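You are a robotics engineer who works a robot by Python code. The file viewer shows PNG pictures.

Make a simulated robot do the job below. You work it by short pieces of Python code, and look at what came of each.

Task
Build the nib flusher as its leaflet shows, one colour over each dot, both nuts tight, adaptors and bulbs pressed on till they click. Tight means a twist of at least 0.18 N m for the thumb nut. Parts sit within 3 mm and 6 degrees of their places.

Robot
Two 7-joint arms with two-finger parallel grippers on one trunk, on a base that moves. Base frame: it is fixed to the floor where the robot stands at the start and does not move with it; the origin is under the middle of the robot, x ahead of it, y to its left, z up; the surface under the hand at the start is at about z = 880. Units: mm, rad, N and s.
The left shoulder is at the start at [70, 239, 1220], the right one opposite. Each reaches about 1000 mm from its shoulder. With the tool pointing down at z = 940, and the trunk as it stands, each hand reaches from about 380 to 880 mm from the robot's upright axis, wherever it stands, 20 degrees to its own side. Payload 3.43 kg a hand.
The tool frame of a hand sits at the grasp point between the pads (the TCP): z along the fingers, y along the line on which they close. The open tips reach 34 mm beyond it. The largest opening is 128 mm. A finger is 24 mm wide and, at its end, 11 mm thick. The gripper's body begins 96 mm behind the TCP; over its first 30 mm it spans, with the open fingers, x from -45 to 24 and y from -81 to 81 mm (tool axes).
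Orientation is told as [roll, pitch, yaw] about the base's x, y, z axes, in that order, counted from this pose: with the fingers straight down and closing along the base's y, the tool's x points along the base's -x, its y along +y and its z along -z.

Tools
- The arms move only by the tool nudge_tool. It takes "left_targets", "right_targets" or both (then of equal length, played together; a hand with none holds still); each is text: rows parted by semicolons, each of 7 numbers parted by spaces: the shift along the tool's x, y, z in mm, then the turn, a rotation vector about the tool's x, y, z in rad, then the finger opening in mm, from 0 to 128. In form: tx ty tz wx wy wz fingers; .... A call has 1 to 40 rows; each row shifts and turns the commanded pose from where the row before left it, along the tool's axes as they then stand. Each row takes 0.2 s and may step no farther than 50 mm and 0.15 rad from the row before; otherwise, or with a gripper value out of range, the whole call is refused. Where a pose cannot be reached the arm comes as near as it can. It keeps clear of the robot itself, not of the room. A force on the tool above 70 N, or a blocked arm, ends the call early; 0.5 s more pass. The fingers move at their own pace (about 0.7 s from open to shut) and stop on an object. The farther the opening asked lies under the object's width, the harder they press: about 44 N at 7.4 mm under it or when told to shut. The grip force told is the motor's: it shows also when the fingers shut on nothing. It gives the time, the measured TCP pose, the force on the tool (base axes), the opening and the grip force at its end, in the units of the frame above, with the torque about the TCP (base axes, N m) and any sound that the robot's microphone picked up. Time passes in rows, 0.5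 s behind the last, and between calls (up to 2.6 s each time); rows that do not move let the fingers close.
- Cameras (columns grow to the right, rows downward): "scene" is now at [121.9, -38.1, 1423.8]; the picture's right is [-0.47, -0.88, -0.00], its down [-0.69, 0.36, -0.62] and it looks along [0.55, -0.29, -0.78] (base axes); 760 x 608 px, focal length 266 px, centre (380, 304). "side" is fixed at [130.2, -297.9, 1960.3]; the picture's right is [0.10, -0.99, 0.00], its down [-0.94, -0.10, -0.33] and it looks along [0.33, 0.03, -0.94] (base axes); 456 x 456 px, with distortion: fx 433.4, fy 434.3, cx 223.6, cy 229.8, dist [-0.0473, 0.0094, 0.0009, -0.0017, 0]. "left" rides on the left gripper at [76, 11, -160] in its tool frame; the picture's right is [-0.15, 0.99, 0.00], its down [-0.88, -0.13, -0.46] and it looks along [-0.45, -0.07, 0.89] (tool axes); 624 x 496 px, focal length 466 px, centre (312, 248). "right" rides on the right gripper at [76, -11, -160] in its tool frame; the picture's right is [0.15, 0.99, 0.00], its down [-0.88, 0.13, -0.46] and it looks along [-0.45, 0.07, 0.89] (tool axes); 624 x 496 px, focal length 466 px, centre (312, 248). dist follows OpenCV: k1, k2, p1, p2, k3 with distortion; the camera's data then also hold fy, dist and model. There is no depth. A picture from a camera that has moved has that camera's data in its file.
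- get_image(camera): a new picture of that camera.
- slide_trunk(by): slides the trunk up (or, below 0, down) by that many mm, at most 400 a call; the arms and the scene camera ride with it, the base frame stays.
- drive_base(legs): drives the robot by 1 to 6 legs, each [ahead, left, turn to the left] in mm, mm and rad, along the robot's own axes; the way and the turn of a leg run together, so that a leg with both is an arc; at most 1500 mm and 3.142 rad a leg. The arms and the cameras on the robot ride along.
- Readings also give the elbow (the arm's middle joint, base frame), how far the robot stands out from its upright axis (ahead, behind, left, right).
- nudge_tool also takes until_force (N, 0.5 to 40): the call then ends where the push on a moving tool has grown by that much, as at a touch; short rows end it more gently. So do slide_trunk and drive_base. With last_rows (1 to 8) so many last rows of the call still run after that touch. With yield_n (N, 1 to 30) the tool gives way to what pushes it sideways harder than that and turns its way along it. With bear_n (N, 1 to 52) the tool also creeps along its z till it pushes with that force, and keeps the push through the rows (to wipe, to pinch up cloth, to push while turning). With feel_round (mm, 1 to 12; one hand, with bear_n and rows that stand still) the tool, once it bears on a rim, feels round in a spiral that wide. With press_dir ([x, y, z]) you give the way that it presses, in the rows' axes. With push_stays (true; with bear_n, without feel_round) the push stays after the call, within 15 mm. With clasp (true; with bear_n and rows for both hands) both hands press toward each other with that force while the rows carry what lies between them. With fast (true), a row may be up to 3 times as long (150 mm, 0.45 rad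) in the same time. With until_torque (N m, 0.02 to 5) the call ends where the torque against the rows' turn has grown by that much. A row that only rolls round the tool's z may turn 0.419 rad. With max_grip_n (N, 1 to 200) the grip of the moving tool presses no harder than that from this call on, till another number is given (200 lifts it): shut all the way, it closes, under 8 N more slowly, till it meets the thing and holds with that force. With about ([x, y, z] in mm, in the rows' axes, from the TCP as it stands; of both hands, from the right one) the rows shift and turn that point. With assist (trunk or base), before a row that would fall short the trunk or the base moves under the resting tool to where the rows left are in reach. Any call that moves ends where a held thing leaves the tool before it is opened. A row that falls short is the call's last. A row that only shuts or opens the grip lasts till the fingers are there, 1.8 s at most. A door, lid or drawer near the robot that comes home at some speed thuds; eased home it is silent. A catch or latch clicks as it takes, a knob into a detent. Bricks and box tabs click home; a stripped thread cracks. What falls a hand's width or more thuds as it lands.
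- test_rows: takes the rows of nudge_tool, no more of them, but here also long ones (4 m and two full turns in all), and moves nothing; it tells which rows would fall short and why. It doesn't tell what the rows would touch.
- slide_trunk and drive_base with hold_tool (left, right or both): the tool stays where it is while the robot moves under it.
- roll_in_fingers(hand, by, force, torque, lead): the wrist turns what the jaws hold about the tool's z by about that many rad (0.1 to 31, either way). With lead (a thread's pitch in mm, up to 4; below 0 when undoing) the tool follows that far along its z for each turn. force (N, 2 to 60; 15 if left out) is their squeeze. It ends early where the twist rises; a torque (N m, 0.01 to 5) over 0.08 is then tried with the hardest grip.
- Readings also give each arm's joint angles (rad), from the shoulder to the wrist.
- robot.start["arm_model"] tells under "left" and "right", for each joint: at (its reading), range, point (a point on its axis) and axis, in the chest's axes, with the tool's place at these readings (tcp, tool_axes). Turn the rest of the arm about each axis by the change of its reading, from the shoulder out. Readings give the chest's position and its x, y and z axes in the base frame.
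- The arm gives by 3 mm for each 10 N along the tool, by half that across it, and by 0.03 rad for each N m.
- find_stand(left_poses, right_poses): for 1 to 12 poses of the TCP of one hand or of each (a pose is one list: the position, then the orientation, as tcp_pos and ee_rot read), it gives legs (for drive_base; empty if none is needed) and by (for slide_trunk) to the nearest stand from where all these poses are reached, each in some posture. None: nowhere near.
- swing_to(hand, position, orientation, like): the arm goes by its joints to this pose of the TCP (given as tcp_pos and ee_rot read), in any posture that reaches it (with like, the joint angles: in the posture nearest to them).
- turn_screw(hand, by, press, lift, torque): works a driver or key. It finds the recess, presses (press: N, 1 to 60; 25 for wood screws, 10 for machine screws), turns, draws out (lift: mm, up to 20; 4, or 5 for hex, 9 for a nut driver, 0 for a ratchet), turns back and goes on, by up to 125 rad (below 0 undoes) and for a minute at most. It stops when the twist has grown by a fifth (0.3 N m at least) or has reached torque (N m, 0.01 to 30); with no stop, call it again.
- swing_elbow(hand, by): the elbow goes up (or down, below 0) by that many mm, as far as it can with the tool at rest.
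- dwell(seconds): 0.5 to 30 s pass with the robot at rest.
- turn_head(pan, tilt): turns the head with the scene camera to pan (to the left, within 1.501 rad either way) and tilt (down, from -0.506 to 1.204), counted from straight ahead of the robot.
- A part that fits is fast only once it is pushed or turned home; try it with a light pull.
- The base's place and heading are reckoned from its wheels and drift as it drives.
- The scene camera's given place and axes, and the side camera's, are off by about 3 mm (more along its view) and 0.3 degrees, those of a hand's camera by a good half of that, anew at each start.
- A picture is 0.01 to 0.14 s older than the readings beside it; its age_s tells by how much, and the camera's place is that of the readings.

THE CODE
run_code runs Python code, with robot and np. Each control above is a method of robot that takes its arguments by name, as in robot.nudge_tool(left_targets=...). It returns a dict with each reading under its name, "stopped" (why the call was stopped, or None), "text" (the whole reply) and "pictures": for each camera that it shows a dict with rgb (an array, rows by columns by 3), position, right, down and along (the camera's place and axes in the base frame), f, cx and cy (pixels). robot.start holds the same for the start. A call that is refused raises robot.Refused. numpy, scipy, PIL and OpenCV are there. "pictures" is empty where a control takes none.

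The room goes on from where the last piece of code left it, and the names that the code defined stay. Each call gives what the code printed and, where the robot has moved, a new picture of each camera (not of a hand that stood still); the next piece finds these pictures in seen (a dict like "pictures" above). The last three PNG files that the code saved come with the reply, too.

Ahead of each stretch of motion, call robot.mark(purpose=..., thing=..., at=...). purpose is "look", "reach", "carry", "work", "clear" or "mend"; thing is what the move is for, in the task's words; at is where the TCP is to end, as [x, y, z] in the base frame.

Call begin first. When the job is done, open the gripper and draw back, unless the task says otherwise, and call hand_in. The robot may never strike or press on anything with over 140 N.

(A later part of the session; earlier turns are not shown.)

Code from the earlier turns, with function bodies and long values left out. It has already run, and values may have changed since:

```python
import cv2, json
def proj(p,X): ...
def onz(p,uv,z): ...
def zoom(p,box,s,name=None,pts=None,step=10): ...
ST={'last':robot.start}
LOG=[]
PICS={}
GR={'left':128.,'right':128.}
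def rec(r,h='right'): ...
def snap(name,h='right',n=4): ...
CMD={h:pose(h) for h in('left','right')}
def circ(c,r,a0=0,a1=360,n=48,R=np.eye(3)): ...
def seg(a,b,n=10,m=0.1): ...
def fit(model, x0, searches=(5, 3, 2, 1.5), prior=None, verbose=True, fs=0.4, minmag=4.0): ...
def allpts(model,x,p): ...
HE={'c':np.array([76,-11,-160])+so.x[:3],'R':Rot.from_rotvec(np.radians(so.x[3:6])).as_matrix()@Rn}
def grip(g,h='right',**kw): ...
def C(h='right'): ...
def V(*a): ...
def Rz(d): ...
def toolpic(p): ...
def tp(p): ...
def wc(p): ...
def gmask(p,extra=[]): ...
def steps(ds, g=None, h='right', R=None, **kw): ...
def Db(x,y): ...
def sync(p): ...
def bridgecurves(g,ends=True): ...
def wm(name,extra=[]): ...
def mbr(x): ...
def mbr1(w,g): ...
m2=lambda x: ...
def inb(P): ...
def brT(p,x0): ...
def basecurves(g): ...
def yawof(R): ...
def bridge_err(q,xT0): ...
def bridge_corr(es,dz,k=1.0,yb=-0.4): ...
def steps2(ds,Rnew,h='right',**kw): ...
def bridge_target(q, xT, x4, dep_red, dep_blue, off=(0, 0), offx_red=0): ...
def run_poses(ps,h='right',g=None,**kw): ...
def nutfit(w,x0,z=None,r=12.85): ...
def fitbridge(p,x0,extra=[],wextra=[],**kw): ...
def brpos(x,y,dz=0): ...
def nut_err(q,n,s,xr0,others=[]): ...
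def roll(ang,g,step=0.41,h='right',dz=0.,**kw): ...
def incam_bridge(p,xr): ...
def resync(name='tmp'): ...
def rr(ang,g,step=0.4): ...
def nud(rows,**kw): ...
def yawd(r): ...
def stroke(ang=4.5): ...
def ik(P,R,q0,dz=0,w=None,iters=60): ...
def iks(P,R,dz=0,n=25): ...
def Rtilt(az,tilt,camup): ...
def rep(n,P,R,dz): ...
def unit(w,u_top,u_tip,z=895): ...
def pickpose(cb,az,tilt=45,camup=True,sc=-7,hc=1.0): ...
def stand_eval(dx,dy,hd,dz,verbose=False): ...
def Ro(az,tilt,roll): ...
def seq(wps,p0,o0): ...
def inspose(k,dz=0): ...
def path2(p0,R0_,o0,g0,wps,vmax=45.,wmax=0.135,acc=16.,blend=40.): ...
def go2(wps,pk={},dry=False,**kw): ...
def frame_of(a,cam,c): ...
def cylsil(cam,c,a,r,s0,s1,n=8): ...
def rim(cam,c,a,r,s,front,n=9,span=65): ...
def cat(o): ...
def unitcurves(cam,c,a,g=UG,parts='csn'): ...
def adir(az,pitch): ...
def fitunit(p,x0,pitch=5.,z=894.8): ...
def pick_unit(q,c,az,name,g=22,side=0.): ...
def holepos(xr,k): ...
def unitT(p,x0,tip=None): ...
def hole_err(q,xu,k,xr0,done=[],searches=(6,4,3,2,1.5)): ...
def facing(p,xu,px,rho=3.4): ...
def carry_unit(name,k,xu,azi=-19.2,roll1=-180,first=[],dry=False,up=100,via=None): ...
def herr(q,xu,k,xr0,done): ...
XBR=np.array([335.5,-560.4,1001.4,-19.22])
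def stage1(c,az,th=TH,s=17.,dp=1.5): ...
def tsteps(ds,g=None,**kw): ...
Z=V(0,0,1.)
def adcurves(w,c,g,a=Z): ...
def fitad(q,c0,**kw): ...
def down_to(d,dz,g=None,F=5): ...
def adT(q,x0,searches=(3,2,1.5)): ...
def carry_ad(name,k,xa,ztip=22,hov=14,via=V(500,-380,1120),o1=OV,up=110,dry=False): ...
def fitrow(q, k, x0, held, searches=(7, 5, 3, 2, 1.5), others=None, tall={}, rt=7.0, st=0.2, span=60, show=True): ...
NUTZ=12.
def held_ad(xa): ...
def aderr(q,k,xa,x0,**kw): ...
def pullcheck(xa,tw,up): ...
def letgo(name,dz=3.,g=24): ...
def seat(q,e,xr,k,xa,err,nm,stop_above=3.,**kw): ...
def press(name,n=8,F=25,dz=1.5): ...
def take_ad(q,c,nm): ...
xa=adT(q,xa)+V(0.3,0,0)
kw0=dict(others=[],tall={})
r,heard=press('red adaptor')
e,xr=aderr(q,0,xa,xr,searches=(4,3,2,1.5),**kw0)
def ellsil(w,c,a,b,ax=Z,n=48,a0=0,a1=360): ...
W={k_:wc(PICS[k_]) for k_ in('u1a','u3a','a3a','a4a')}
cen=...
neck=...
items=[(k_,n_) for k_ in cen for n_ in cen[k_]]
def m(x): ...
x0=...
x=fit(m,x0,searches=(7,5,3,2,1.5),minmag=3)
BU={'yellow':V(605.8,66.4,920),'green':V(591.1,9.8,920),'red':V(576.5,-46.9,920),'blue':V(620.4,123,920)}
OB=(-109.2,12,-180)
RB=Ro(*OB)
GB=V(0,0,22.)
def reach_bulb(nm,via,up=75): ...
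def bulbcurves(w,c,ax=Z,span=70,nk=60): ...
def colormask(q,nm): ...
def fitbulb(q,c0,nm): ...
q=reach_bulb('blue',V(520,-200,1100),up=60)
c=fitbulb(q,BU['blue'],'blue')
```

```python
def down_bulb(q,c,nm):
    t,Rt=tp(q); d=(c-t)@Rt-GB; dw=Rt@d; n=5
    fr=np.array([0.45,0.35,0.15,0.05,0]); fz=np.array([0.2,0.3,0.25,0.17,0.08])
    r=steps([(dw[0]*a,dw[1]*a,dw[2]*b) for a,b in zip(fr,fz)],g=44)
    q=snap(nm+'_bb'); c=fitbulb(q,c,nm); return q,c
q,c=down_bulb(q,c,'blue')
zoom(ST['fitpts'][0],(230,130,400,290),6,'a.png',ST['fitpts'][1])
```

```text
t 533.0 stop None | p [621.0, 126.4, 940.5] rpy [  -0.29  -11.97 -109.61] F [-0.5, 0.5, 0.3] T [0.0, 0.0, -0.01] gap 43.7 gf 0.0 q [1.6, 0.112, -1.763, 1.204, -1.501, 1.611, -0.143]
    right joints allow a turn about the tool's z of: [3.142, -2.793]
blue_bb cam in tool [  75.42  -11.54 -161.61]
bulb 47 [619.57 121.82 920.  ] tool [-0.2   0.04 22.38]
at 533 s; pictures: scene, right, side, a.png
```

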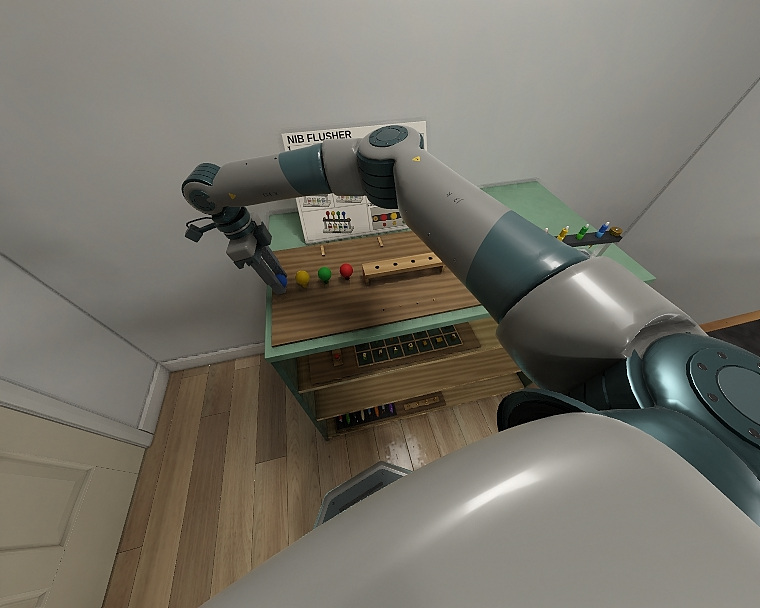

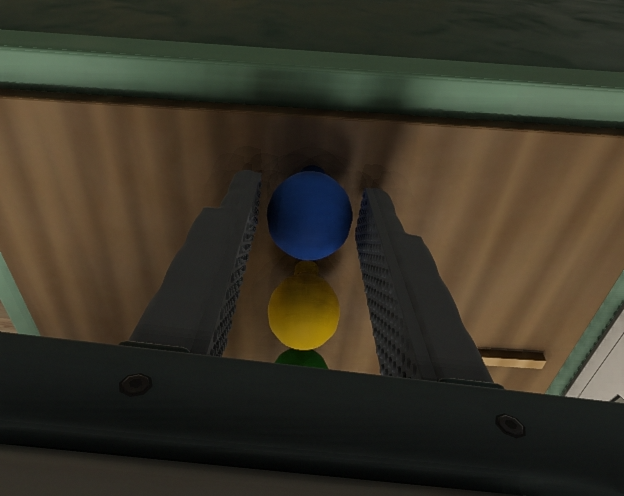

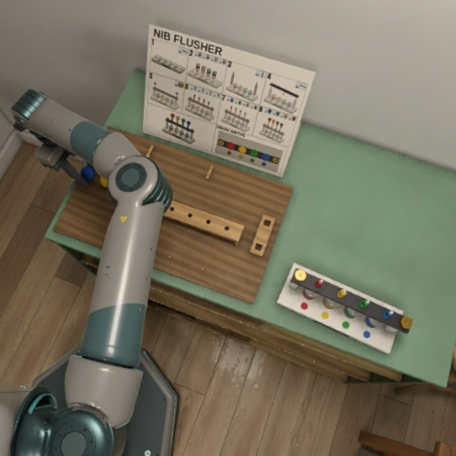

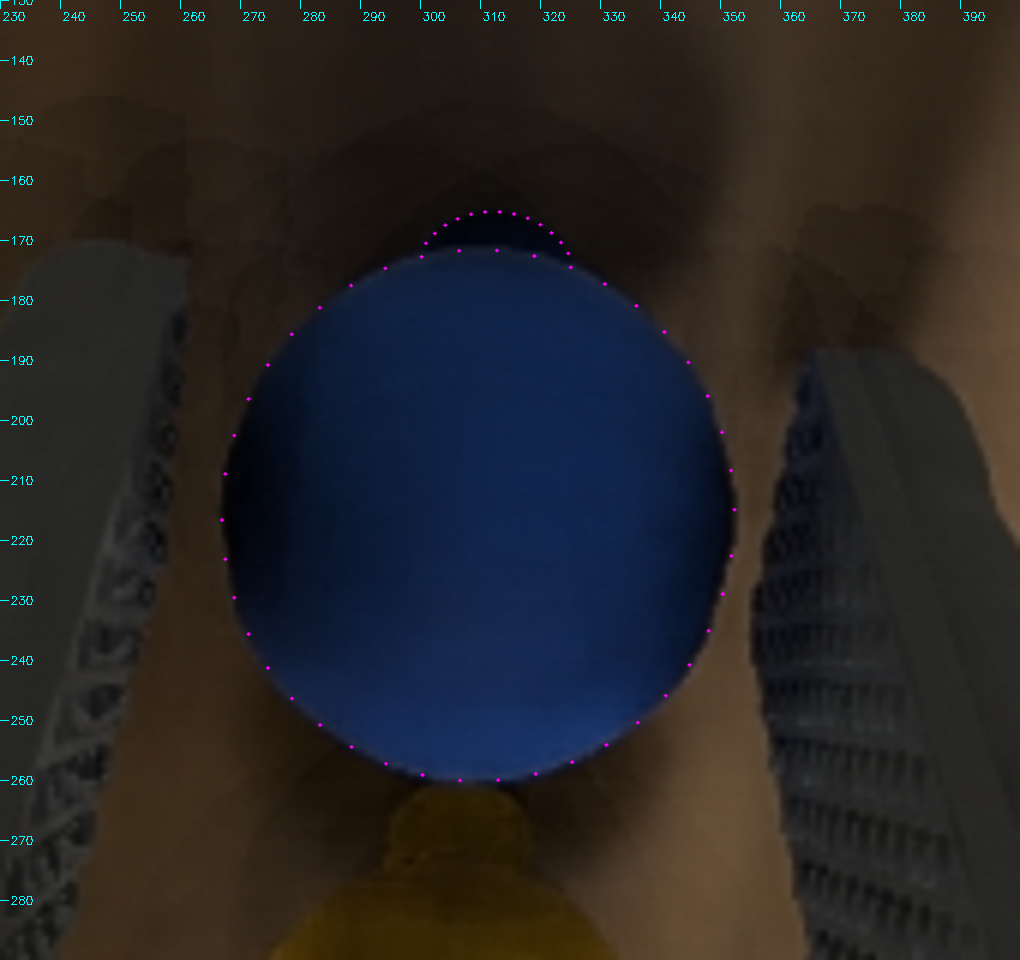

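```python
def bulbT(q,c0,ax0,show=None):
    qt=toolpic(q); qt['mask']=gmask(q); v=c0-HE['c']; v/=np.linalg.norm(v)
    axf=lambda x:(ax0+V(x[3],x[4],0)*np.pi/180)/np.linalg.norm(ax0+V(x[3],x[4],0)*np.pi/180)
    m=lambda x:[(qt,bulbcurves(qt,x[:3],axf(x),span=62,nk=50),0)]
    x=fit(m,np.r_[c0,0,0],searches=(3,2,1.5),prior=lambda x:np.array([((x[:3]-c0)@v)/0.05,x[3]/6,x[4]/6]),minmag=2.5)
    ST['upts']=allpts(m,x,qt); return x[:3],axf(x)
t,Rt=tp(q); cb_=(c-t)@Rt; ax0=Z@Rt
r=grip(0,max_grip_n=40)
q=snap('blue_bc'); cb_,axb=bulbT(q,cb_,ax0); print(cb_,np.degrees(axb-ax0)); sync(q)
zoom(toolpic(q),(230,130,400,290),6,'a.png',ST['upts'])
```

```text
t 533.7 stop None | p [621.3, 126.5, 940.3] rpy [  -0.29  -12.15 -109.55] F [-0.5, 0.4, 0.3] T [-0.05, 0.0, -0.01] gap 33.4 gf 44.0 q [1.6, 0.11, -1.763, 1.201, -1.501, 1.613, -0.145]
    right joints allow a turn about the tool's z of: [3.142, -2.793]
blue_bc cam in tool [  75.1   -11.28 -161.87]
fit [-0.46  0.01 22.27 -0.25 -0.58] n 49 mad 0.248 sd [0.05 0.09 0.03 0.2  0.35]
[-0.46  0.01 22.27] [-0.24 -0.58  0.06]
at 534 s; pictures: scene, right, side, a.png
```

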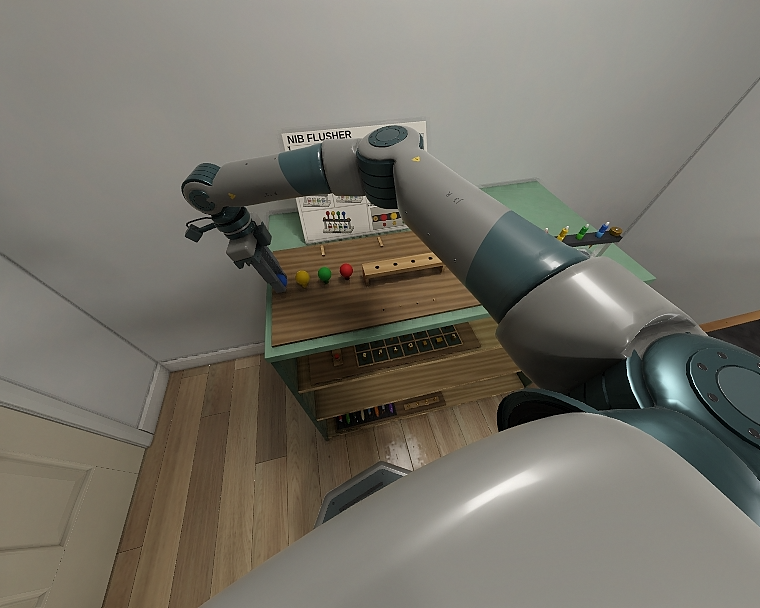

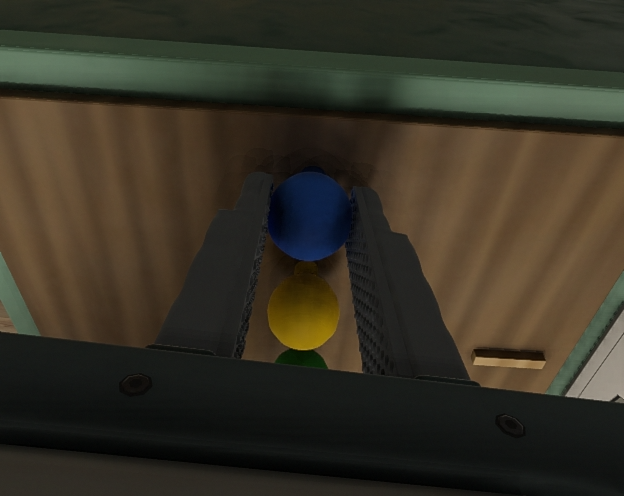

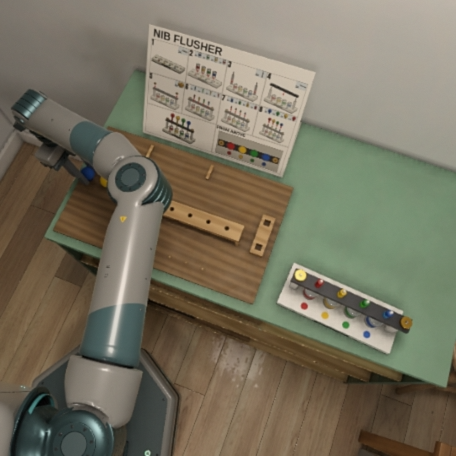

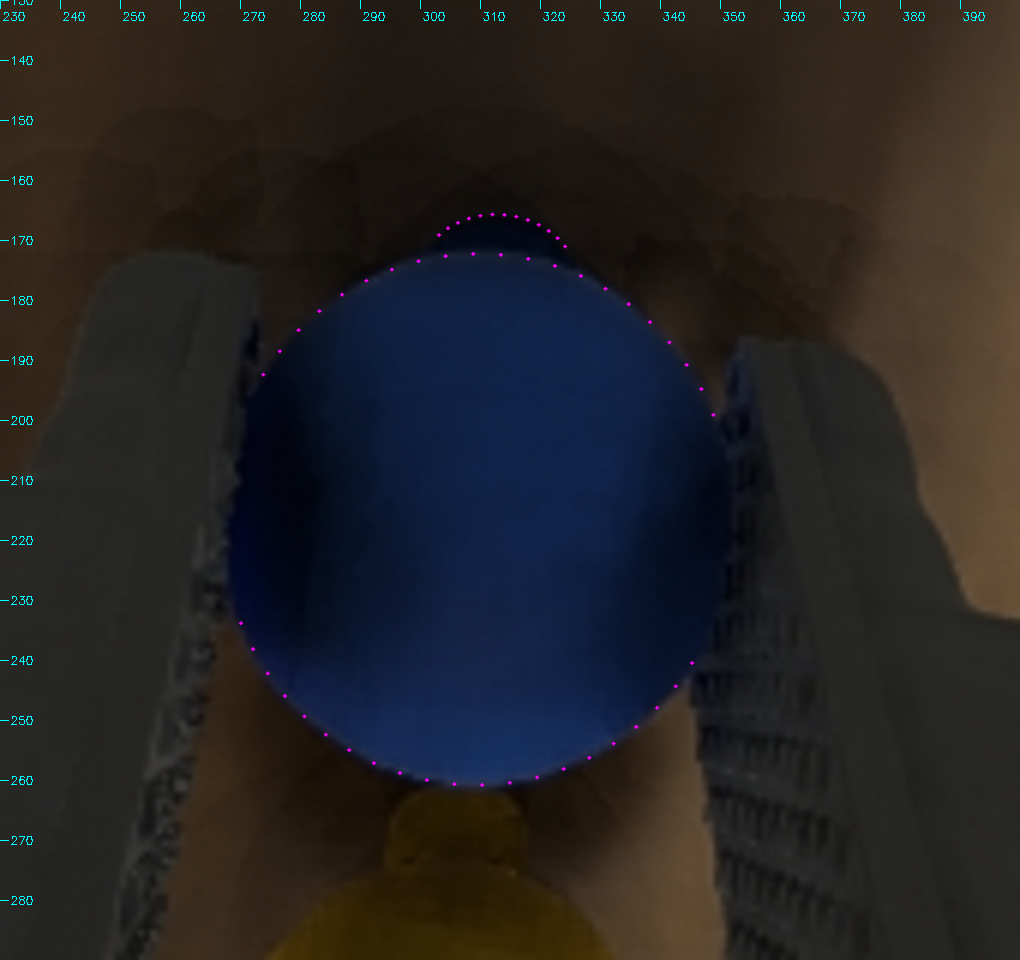

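```python
xb_=cb_-32*axb
q=carry_ad('blue bulb',3,xb_,ztip=41,hov=13,via=V(490,-330,1140),o1=OB,up=120)
cb_,axb=bulbT(q,cb_,axb); print(cb_,np.degrees(axb-ax0)); xb_=cb_-32*axb
zoom(toolpic(q),(230,60,400,290),5,'a.png',ST['upts'])
```

```text
26 rows; right hand would fall short: row 21, 22, 23 (row 21: joint 3, 6 at its end (1 is at the shoulder); short by 21.0 mm and 0.0 rad; another posture of the arm reaches the last pose; with assist the robot looks for a place from which the rows are in reach)
Traceback (most recent call last):
  File "code180", line 2, in <module>
    q=carry_ad('blue bulb',3,xb_,ztip=41,hov=13,via=V(490,-330,1140),o1=OB,up=120)
  File "code155", line 14, in carry_ad
    go2([(C()+V(0,0,up),o0,0)]+([(via,mid,0)] if via is not None else [])+[(tg+V(0,0,45),o1,0),(tg,o1,0)],pk=dict(acc=13),dry=dry)
    ~~~^^^^^^^^^^^^^^^^^^^^^^^^^^^^^^^^^^^^^^^^^^^^^^^^^^^^^^^^^^^^^^^^^^^^^^^^^^^^^^^^^^^^^^^^^^^^^^^^^^^^^^^^^^^^^^^^^^^^^^^^^^^
  File "code96", line 30, in go2
    if 'every row is in reach' not in t: raise RuntimeError(t)
                                         ^^^^^^^^^^^^^^^^^^^^^
RuntimeError: right hand would fall short: row 21, 22, 23 (row 21: joint 3, 6 at its end (1 is at the shoulder); short by 21.0 mm and 0.0 rad; another posture of the arm reaches the last pose; with assist the robot looks for a place from which the rows are in reach)
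at 534 s; pictures: scene, side
```

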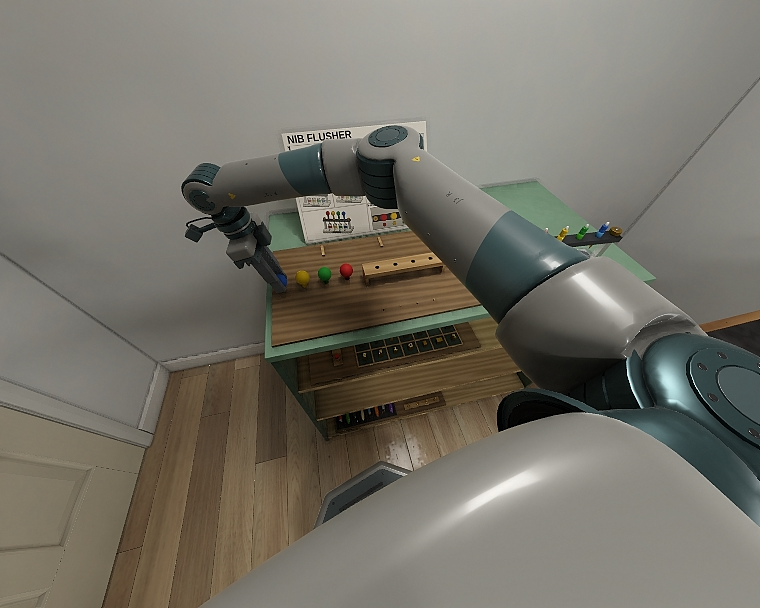

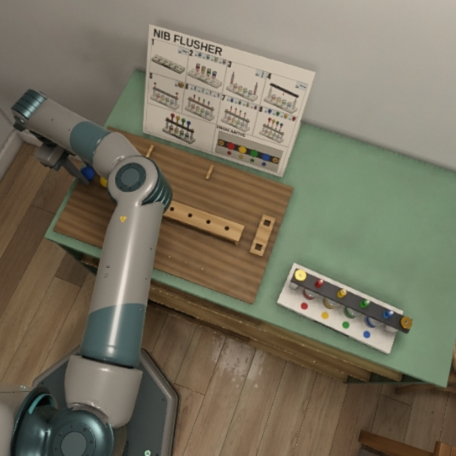

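```python
r=rec(robot.slide_trunk(by=120))
CMD['right']=(CMD['right'][0]+V(0,0,120),CMD['right'][1]); CMD['left']=(CMD['left'][0]+V(0,0,120),CMD['left'][1])
q=snap('blue_bl'); print(tp(q)[0],CMD['right'][0]); cb2,axb2=bulbT(q,cb_,axb); print(cb2,np.degrees(axb2-ax0)); sync(q)
zoom(toolpic(q),(230,130,400,290),5,'b.png',ST['upts'])
def carry_bulb(name,k,xb_,up,via,dry=False):
    R=Ro(*OB); tg=holepos(XBR,k)+V(0,0,41+13)-R@xb_
    if not dry: robot.mark(purpose='carry',thing=name,at=(tg-V(0,0,22)).tolist())
    go2(([(C()+V(0,0,up),ST['o'],0)] if up else [])+[(via,OB,0),(tg+V(0,0,40),OB,0),(tg,OB,0)],pk=dict(acc=13),dry=dry)
    if not dry: return snap(name+'_h')
carry_bulb('blue bulb',3,xb_,0,V(490,-330,1135),dry=True)
```

```text
t 535.7 stop None | p [620.8, 126.9, 1061.8] rpy [  -0.29  -12.15 -109.55] F [0.3, 0.2, -0.2] T [-0.01, -0.02, 0.01] gap 33.3 gf 43.8 q [1.614, 0.11, -1.777, 1.206, -1.484, 1.606, -0.145]
blue_bl cam in tool [  76.43  -10.22 -160.02]
[ 622.71  127.   1061.37] [ 621.56  126.41 1061.8 ]
fit [-0.39 -0.04 22.31  0.47  0.05] n 50 mad 0.145 sd [0.02 0.05 0.01 0.1  0.16]
[-0.39 -0.04 22.31] [ 0.21 -0.53 -0.04]
24 rows; every row is in reach
at 536 s; pictures: scene, right, left, side, b.png
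```

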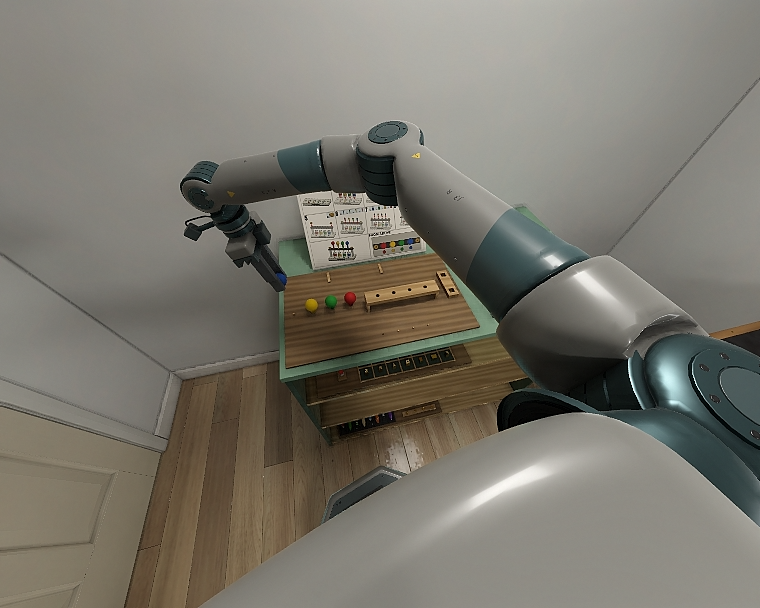

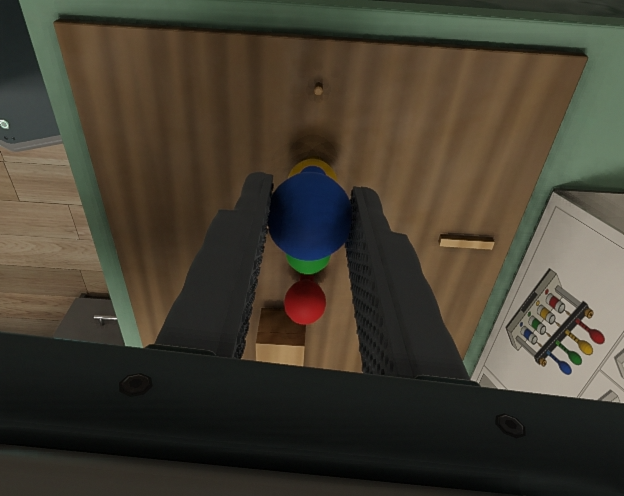

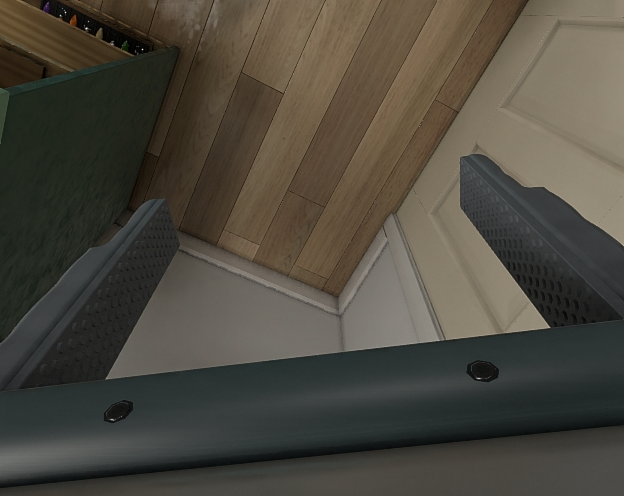

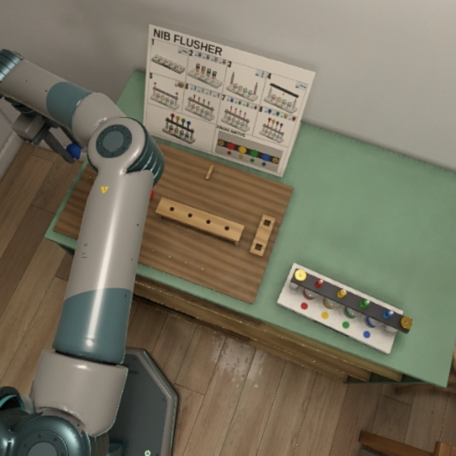

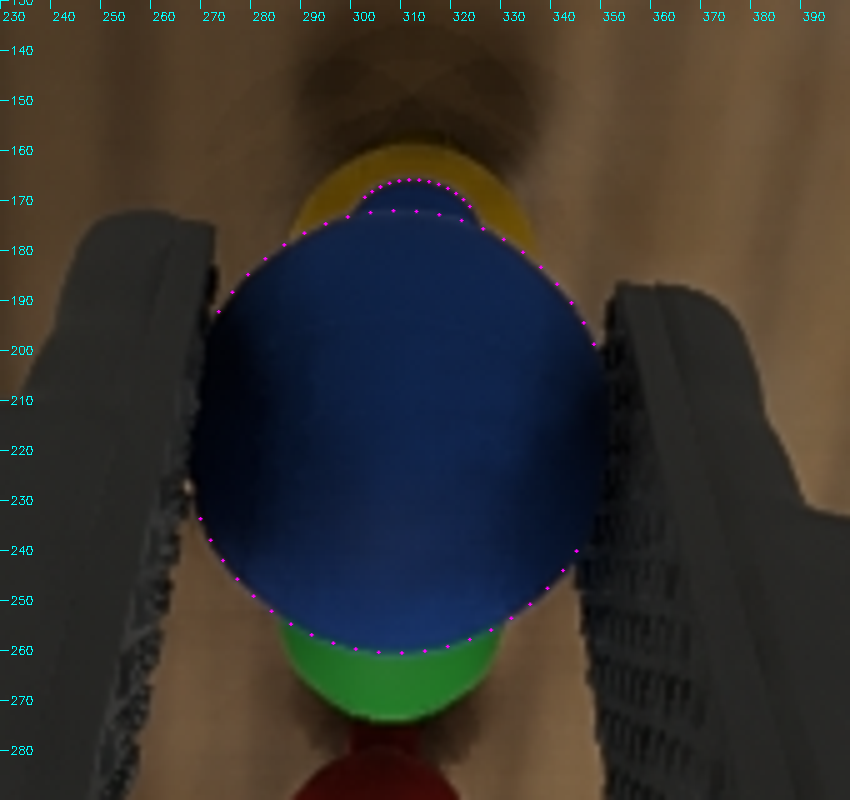

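```python
cb_,axb=cb2,axb2; xb_=cb_-32*axb
q=carry_bulb('blue bulb',3,xb_,0,V(490,-330,1135))
cb2,axb2=bulbT(q,cb_,axb); print(cb2-32*axb2,xb_)
def held_bulb(xb_):
    ax=Z@Ro(*OB); c=xb_+32*ax; qt=toolpic(PICS['blue_bc'])
    return [ellsil(qt,c,18.3,20.1,ax)[0],np.r_[rim(qt,xb_,ax,6.9,0,True,13,90)[0],[c]]]
def bulberr(q,k,xb_,x0,searches=(7,5,3,2,1.5),top=True):
    w=wc(q); mk=gmask(q,held_bulb(xb_)); w['mask']=mk; s0=(1.5-k)*54
    def m(x):
        xr=x[:4]; R=Rz(xr[3]); o=[]
        for sg in(1,-1): o.append(seg(brpos(xr,min(138,s0+100))+sg*16*R[:,0],brpos(xr,s0+3)+sg*16*R[:,0],16))
        if k>0: 
            c=holepos(xr,k-1); o.append(rim(w,c,Z,7.0,0.2,True,9,70))
        else: o.append(circ(brpos(xr,125)+NUTZ*Z,13,n=24))
        c=holepos(xr,k)+V(x[4],x[5],0); o+=[rim(w,c,Z,7.0,0.2,True,17,70)]+cylsil(w,c,Z,7.0,1,13,6)+cylsil(w,c,Z,6.5,15,31,8)
        return [(w,cat(o),0)]
    x=fit(m,np.r_[x0[:4],0,0],searches=searches,prior=lambda x:np.array([(x[2]-1001.1)/1.0,x[4]/0.5,x[5]/0.5]),minmag=3)
    t,Rt=tp(q); ctop=holepos(x[:4],k)+V(x[4],x[5],0)
    ST['fitpts']=(w,np.r_[allpts(m,x,w),rim(w,ctop,Z,3.0,32,True,7,80)[0],rim(w,ctop,Z,6.3,31.7,True,7,80)[0]])
    e=ctop+41*Z-(t+Rt@xb_); print('nipple tip - neck',e.round(2),'row axes',(e@Rz(-19.2)).round(2)); return e,x
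e,xr=bulberr(q,3,xb_,XBR)
zoom(ST['fitpts'][0],(230,20,400,220),5,'a.png',ST['fitpts'][1])
```

```text
24 rows; every row is in reach
t 541.8 stop None | p [305.0, -628.6, 1107.8] rpy [  -0.29  -12.09 -109.55] F [-0.4, 0.5, -0.2] T [0.01, -0.01, 0.02] gap 33.3 gf 43.9 q [1.895, 1.728, -1.829, 1.632, -1.82, 1.691, -1.339]
    right joints allow a turn about the tool's z of: [4.363, -1.571]
blue bulb_h cam in tool [  73.66  -10.09 -159.11]
fit [-0.31 -0.03 22.34 -0.06  0.22] n 48 mad 0.179 sd [0.03 0.06 0.02 0.14 0.21]
[ 6.26  0.35 53.65] [ 6.15  0.46 53.63]
fit [ 336.64 -561.77 1001.13  -19.3    -0.18   -0.07] n 79 mad 0.195 sd [0.1  0.09 0.26 0.14 0.13 0.11]
nipple tip - neck [  5.44  -2.43 -11.01] row axes [  5.94  -0.5  -11.01]
at 542 s; pictures: scene, right, side, a.png
```

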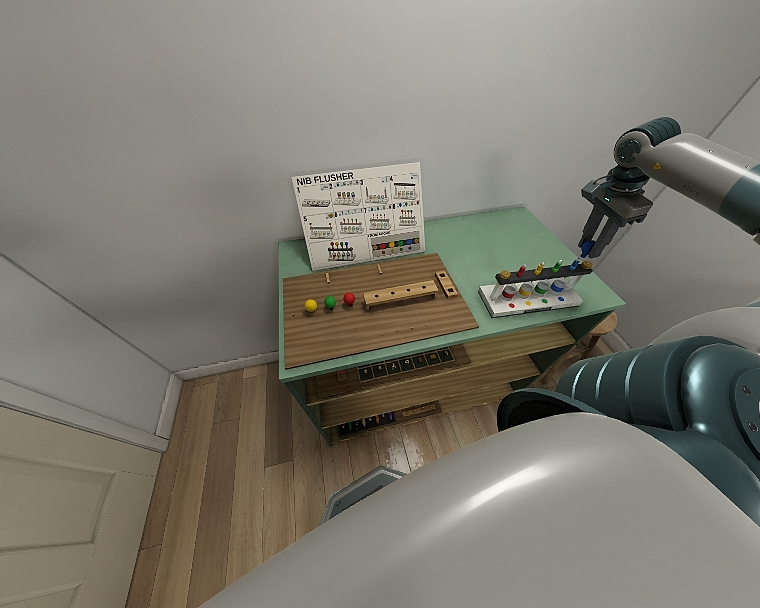

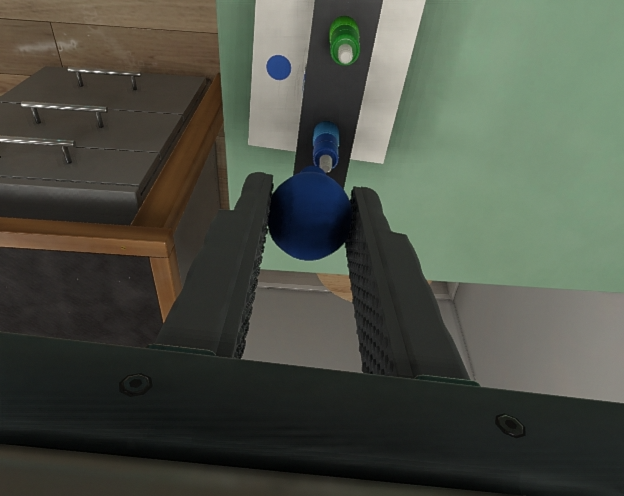

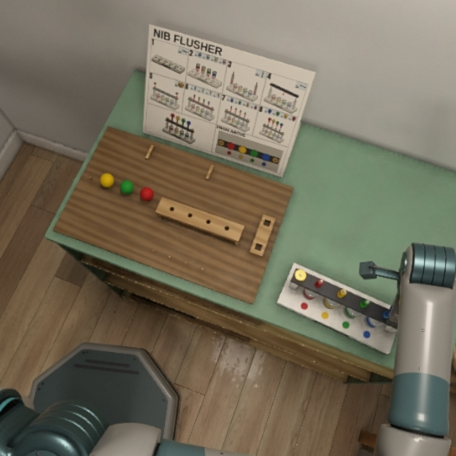

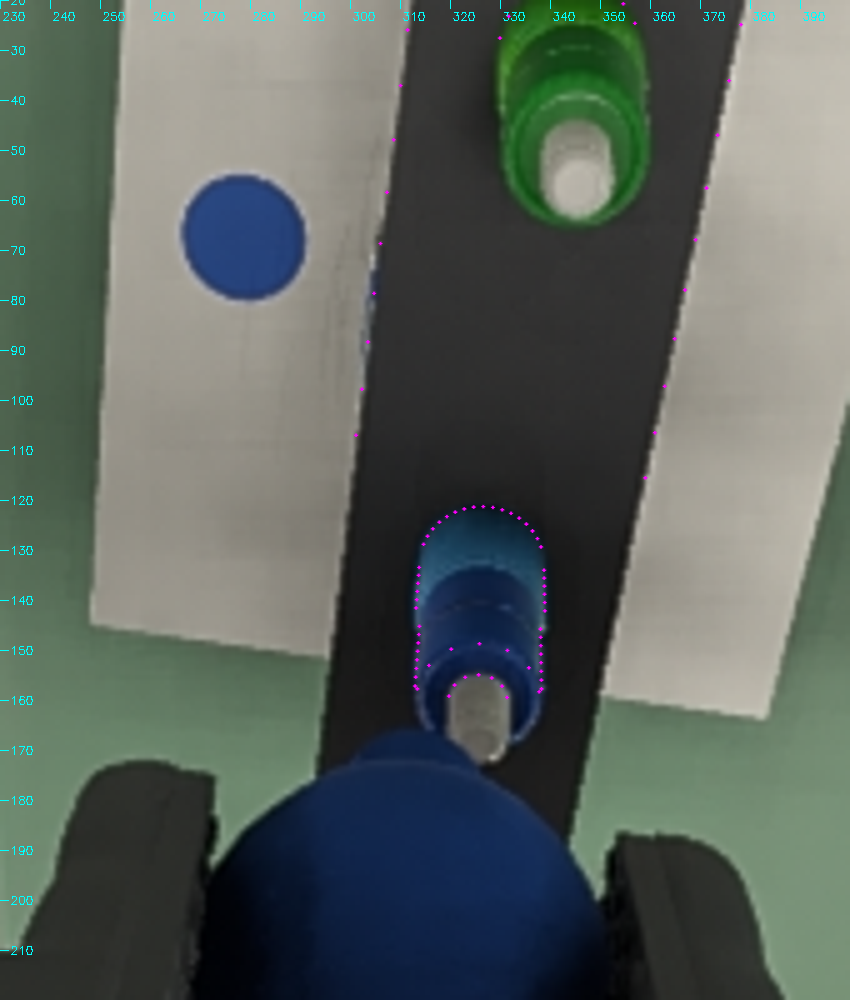

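```python
q,e,xr=seat(q,e,xr,3,xb_,bulberr,'b_blue')
zoom(ST['fitpts'][0],(260,110,370,210),8,'a.png',ST['fitpts'][1]); zoom(PICS['b_blued'],(260,110,370,210),8,'b.png')
```

```text
t 543.0 stop None | p [309.7, -633.1, 1100.6] rpy [  -0.29  -12.09 -109.55] F [-0.1, 0.1, 0.3] T [-0.03, -0.02, 0.01] gap 33.3 gf 44.0 q [1.883, 1.716, -1.843, 1.611, -1.817, 1.663, -1.34]
    right joints allow a turn about the tool's z of: [4.363, -1.571]
b_blued cam in tool [  75.23  -11.01 -159.85]
fit [ 336.24 -561.18 1001.27  -19.21   -0.29   -0.34] n 78 mad 0.217 sd [0.12 0.12 0.35 0.15 0.12 0.15]
nipple tip - neck [ 0.8   0.22 -3.96] row axes [ 0.68  0.47 -3.96]
t 545.0 stop None | p [309.6, -631.5, 1088.4] rpy [  -0.29  -12.09 -109.55] F [-0.5, 0.2, -0.1] T [0.02, 0.02, 0.0] gap 33.3 gf 44.1 q [1.864, 1.716, -1.861, 1.613, -1.815, 1.628, -1.332]
    right joints allow a turn about the tool's z of: [4.363, -1.571]
b_bluee cam in tool [  75.04   -9.66 -161.04]
fit [ 337.52 -561.06 1001.71  -19.21   -0.54   -0.34] n 72 mad 0.163 sd [0.07 0.11 0.39 0.09 0.09 0.12]
nipple tip - neck [ 0.5  -0.82  7.47] row axes [ 0.74 -0.61  7.47]
at 545 s; pictures: scene, right, side, a.png, b.png
```

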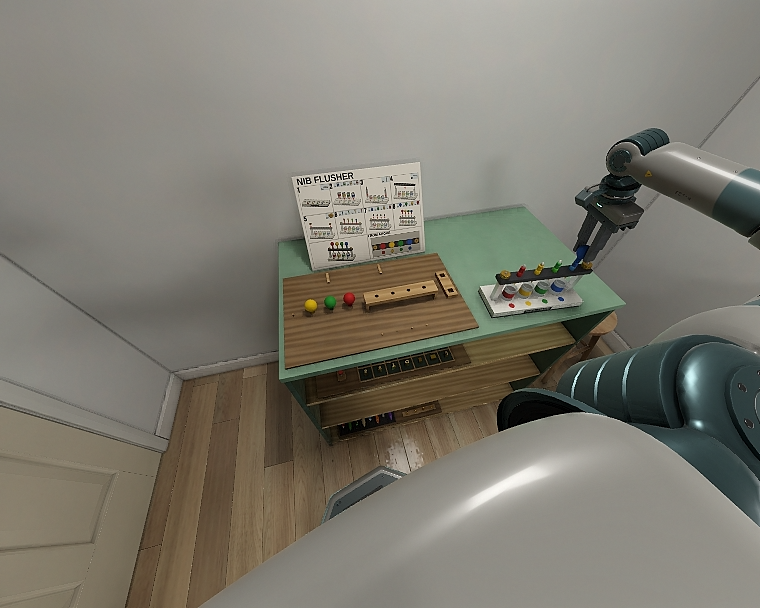

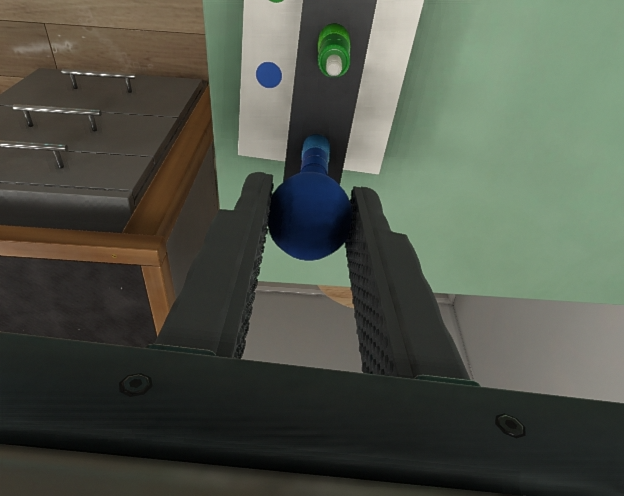

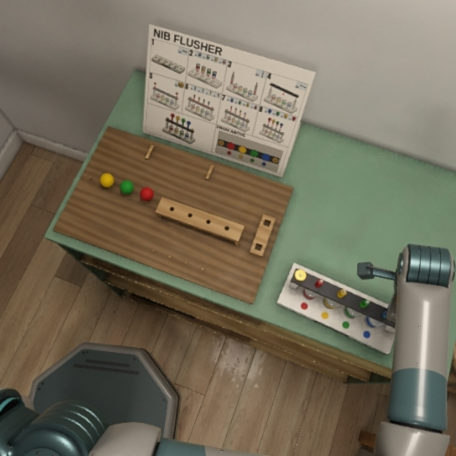

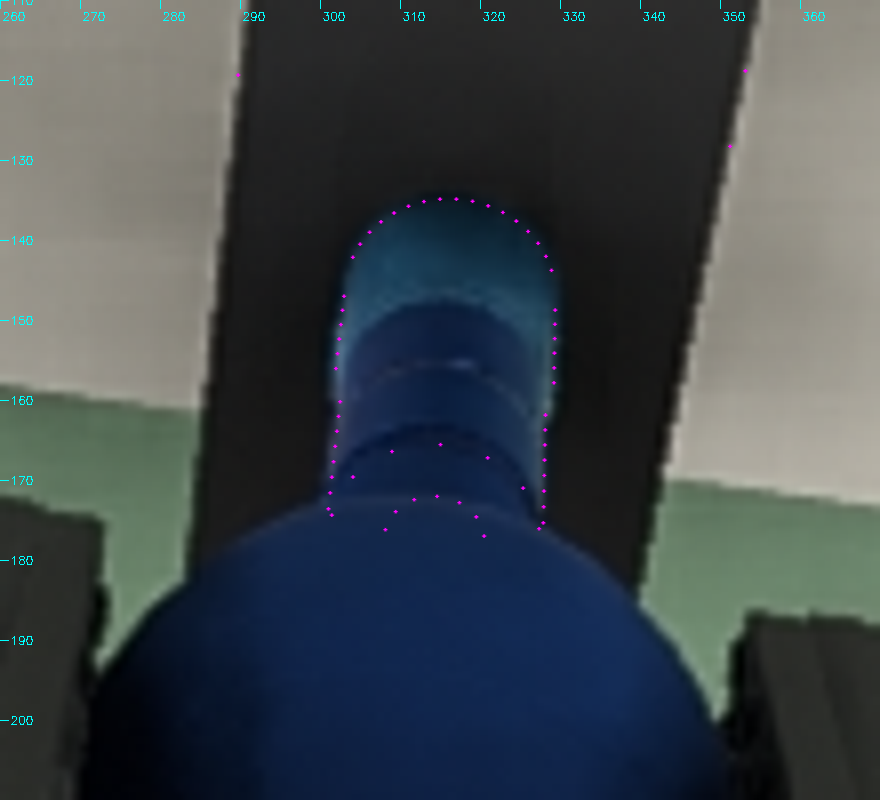

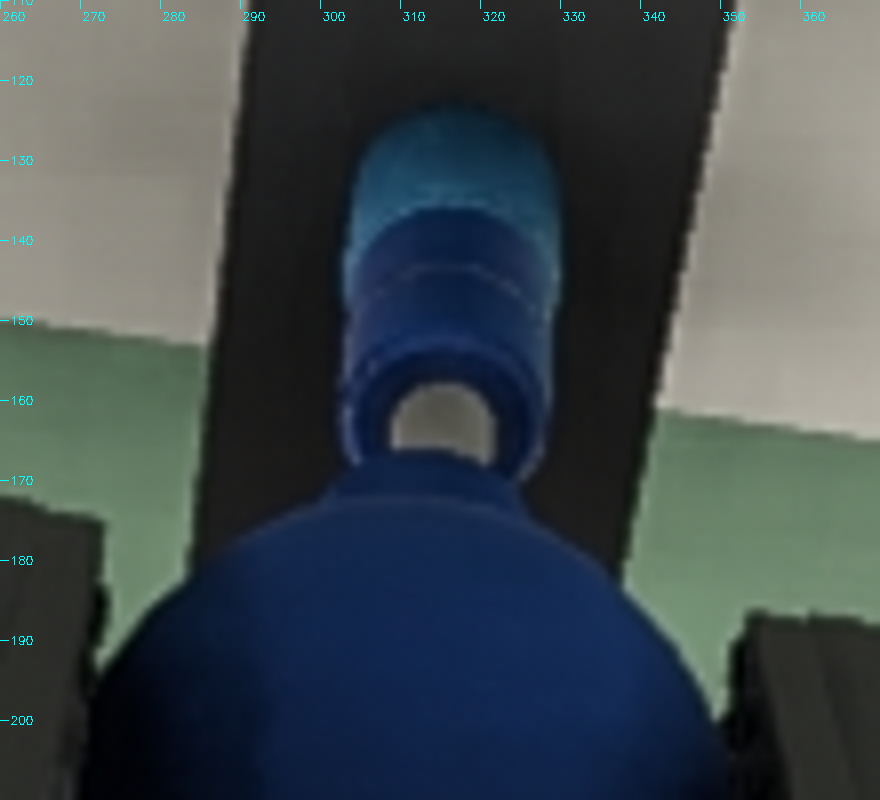

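```python
def zoomg(q,box,s,name,gain=2.2,pts=None):
    p=dict(q); p['rgb']=np.clip(np.asarray(q['rgb'],float)*gain,0,255).astype(np.uint8); zoom(p,box,s,name,pts,step=5)
q=snap('b_bluee',n=8); zoomg(q,(280,125,350,195),13,'a.png')
cb2,axb2=bulbT(q,cb_,axb); print(cb2,cb_,cb2-32*axb2,xb_); print(r['text'][-300:] if False else LOG[-1] if isinstance(LOG[-1],str) else '')
```

```text
b_bluee cam in tool [  75.04   -9.66 -161.04]
fit [-0.29 -0.02 22.35 -3.32 -0.66] n 50 mad 0.148 sd [0.02 0.06 0.01 0.11 0.18]
[-0.29 -0.02 22.35] [-0.39 -0.04 22.31] [ 7.99  0.83 53.25] [ 6.15  0.46 53.63]
at 545 s; pictures: a.png
```

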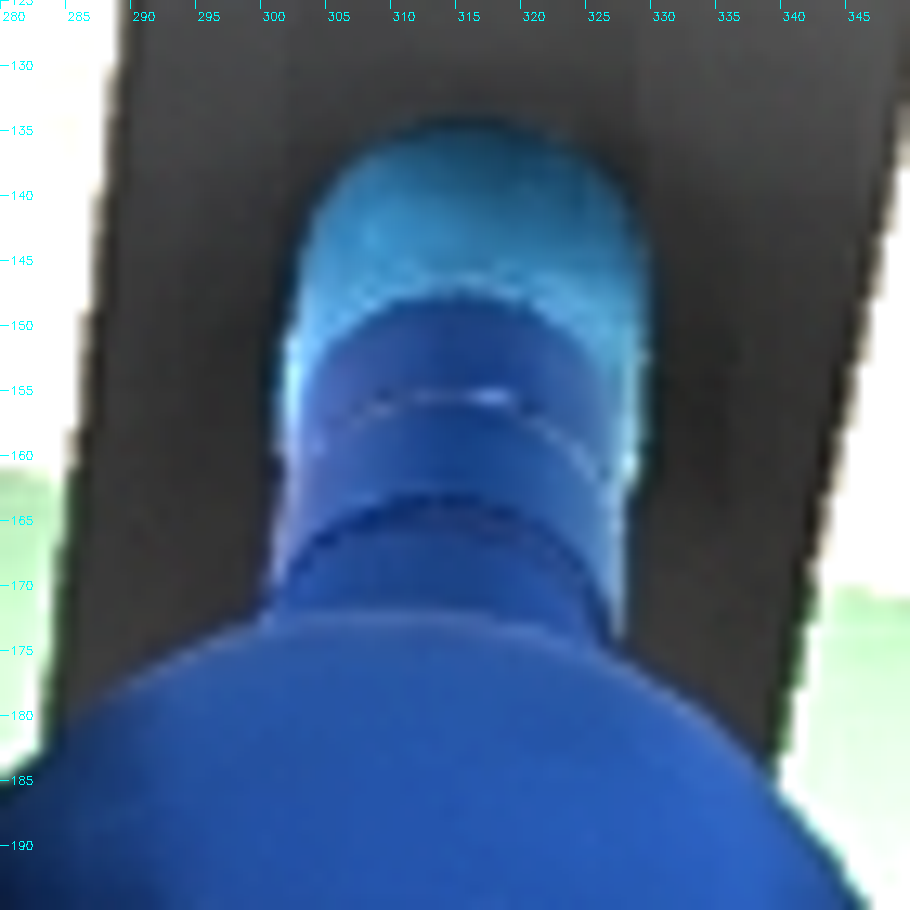

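```python
r,heard=press('blue bulb',n=7)
q=snap('b_bluef',n=8); e,xr=bulberr(q,3,xb_,xr,searches=(4,3,2,1.5)); zoomg(q,(280,125,350,195),13,'a.png')
```

```text
t 546.9 stop None | p [310.7, -630.4, 1086.1] rpy [  -0.06  -12.61 -109.55] F [-0.9, -1.7, 17.5] T [-0.21, 0.05, -0.01] gap 33.3 gf 44.3 q [1.852, 1.712, -1.864, 1.614, -1.82, 1.614, -1.323]
    right joints allow a turn about the tool's z of: [4.363, -1.571] | heard: snap
b_bluef cam in tool [  76.31  -11.56 -160.51]
fit [ 336.57 -559.79 1001.1   -19.22   -0.29    0.12] n 69 mad 0.116 sd [0.05 0.05 0.14 0.06 0.05 0.06]
nipple tip - neck [-0.   -1.02  9.71] row axes [ 0.33 -0.97  9.71]
at 547 s; pictures: scene, side, a.png
```

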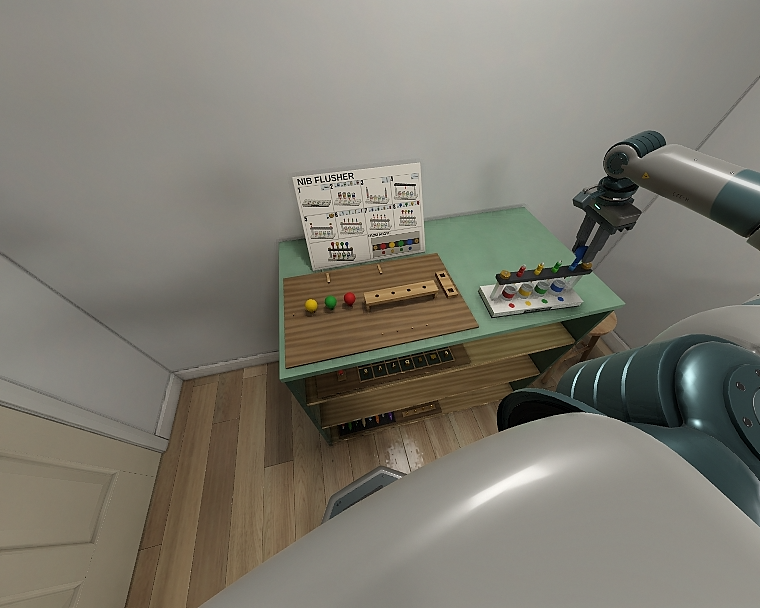

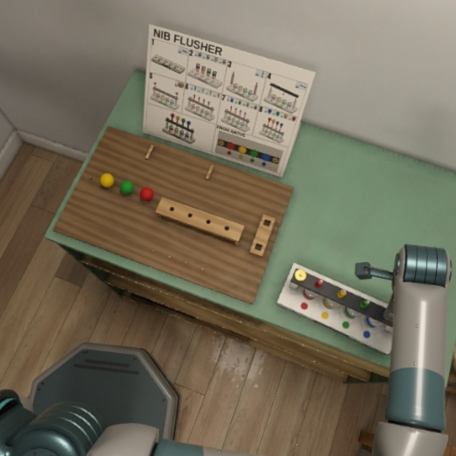

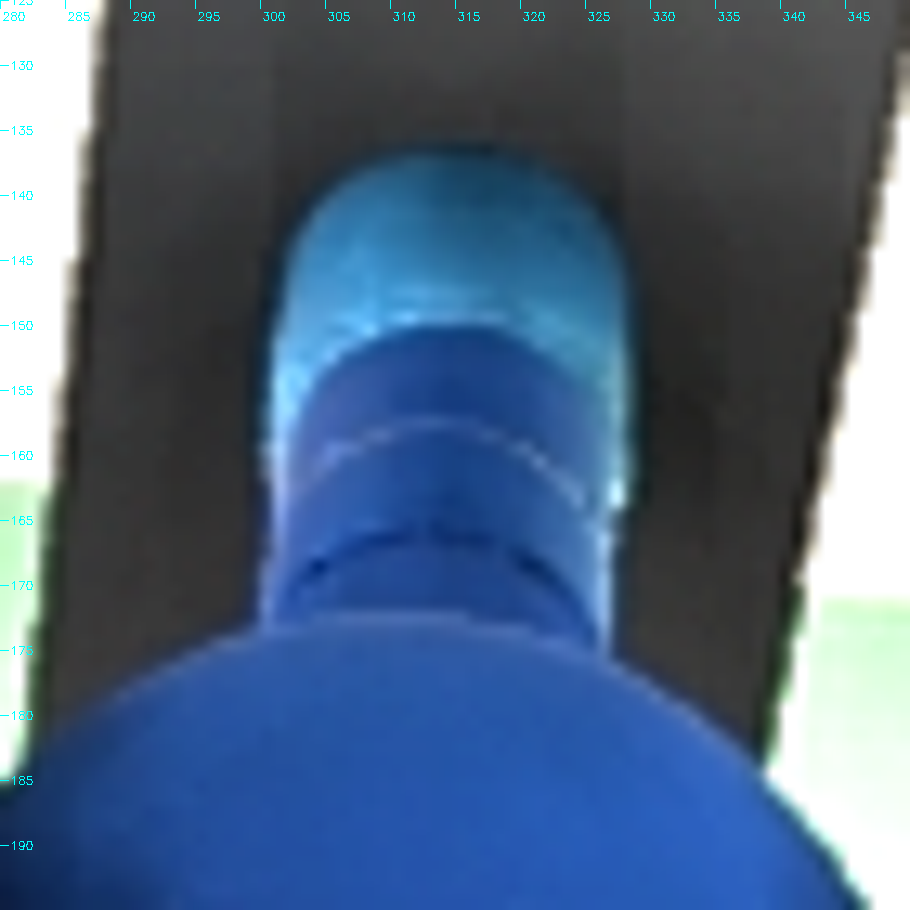

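```python
def pull3(q):
    up=tp(q)[0][2]-CMD['right'][0][2]+3
    return steps([(0,0,up*f) for f in(0.4,0.35,0.17,0.08)])
r=pull3(q)
q2=snap('b_blueg',n=8); print(tp(q2)[0]-tp(q)[0]); zoomg(q2,(280,125,350,195),13,'a.png')
```

```text
t 548.0 stop None | p [310.3, -633.1, 1089.7] rpy [  -0.23  -11.92 -109.72] F [-0.1, 0.4, -0.3] T [0.01, -0.02, 0.0] gap 33.3 gf 43.6 q [1.854, 1.719, -1.847, 1.614, -1.812, 1.625, -1.333]
    right joints allow a turn about the tool's z of: [4.363, -1.571]
b_blueg cam in tool [  76.73  -13.42 -160.55]
[-1.11 -2.03  3.67]
at 548 s; pictures: scene, right, side, a.png
```

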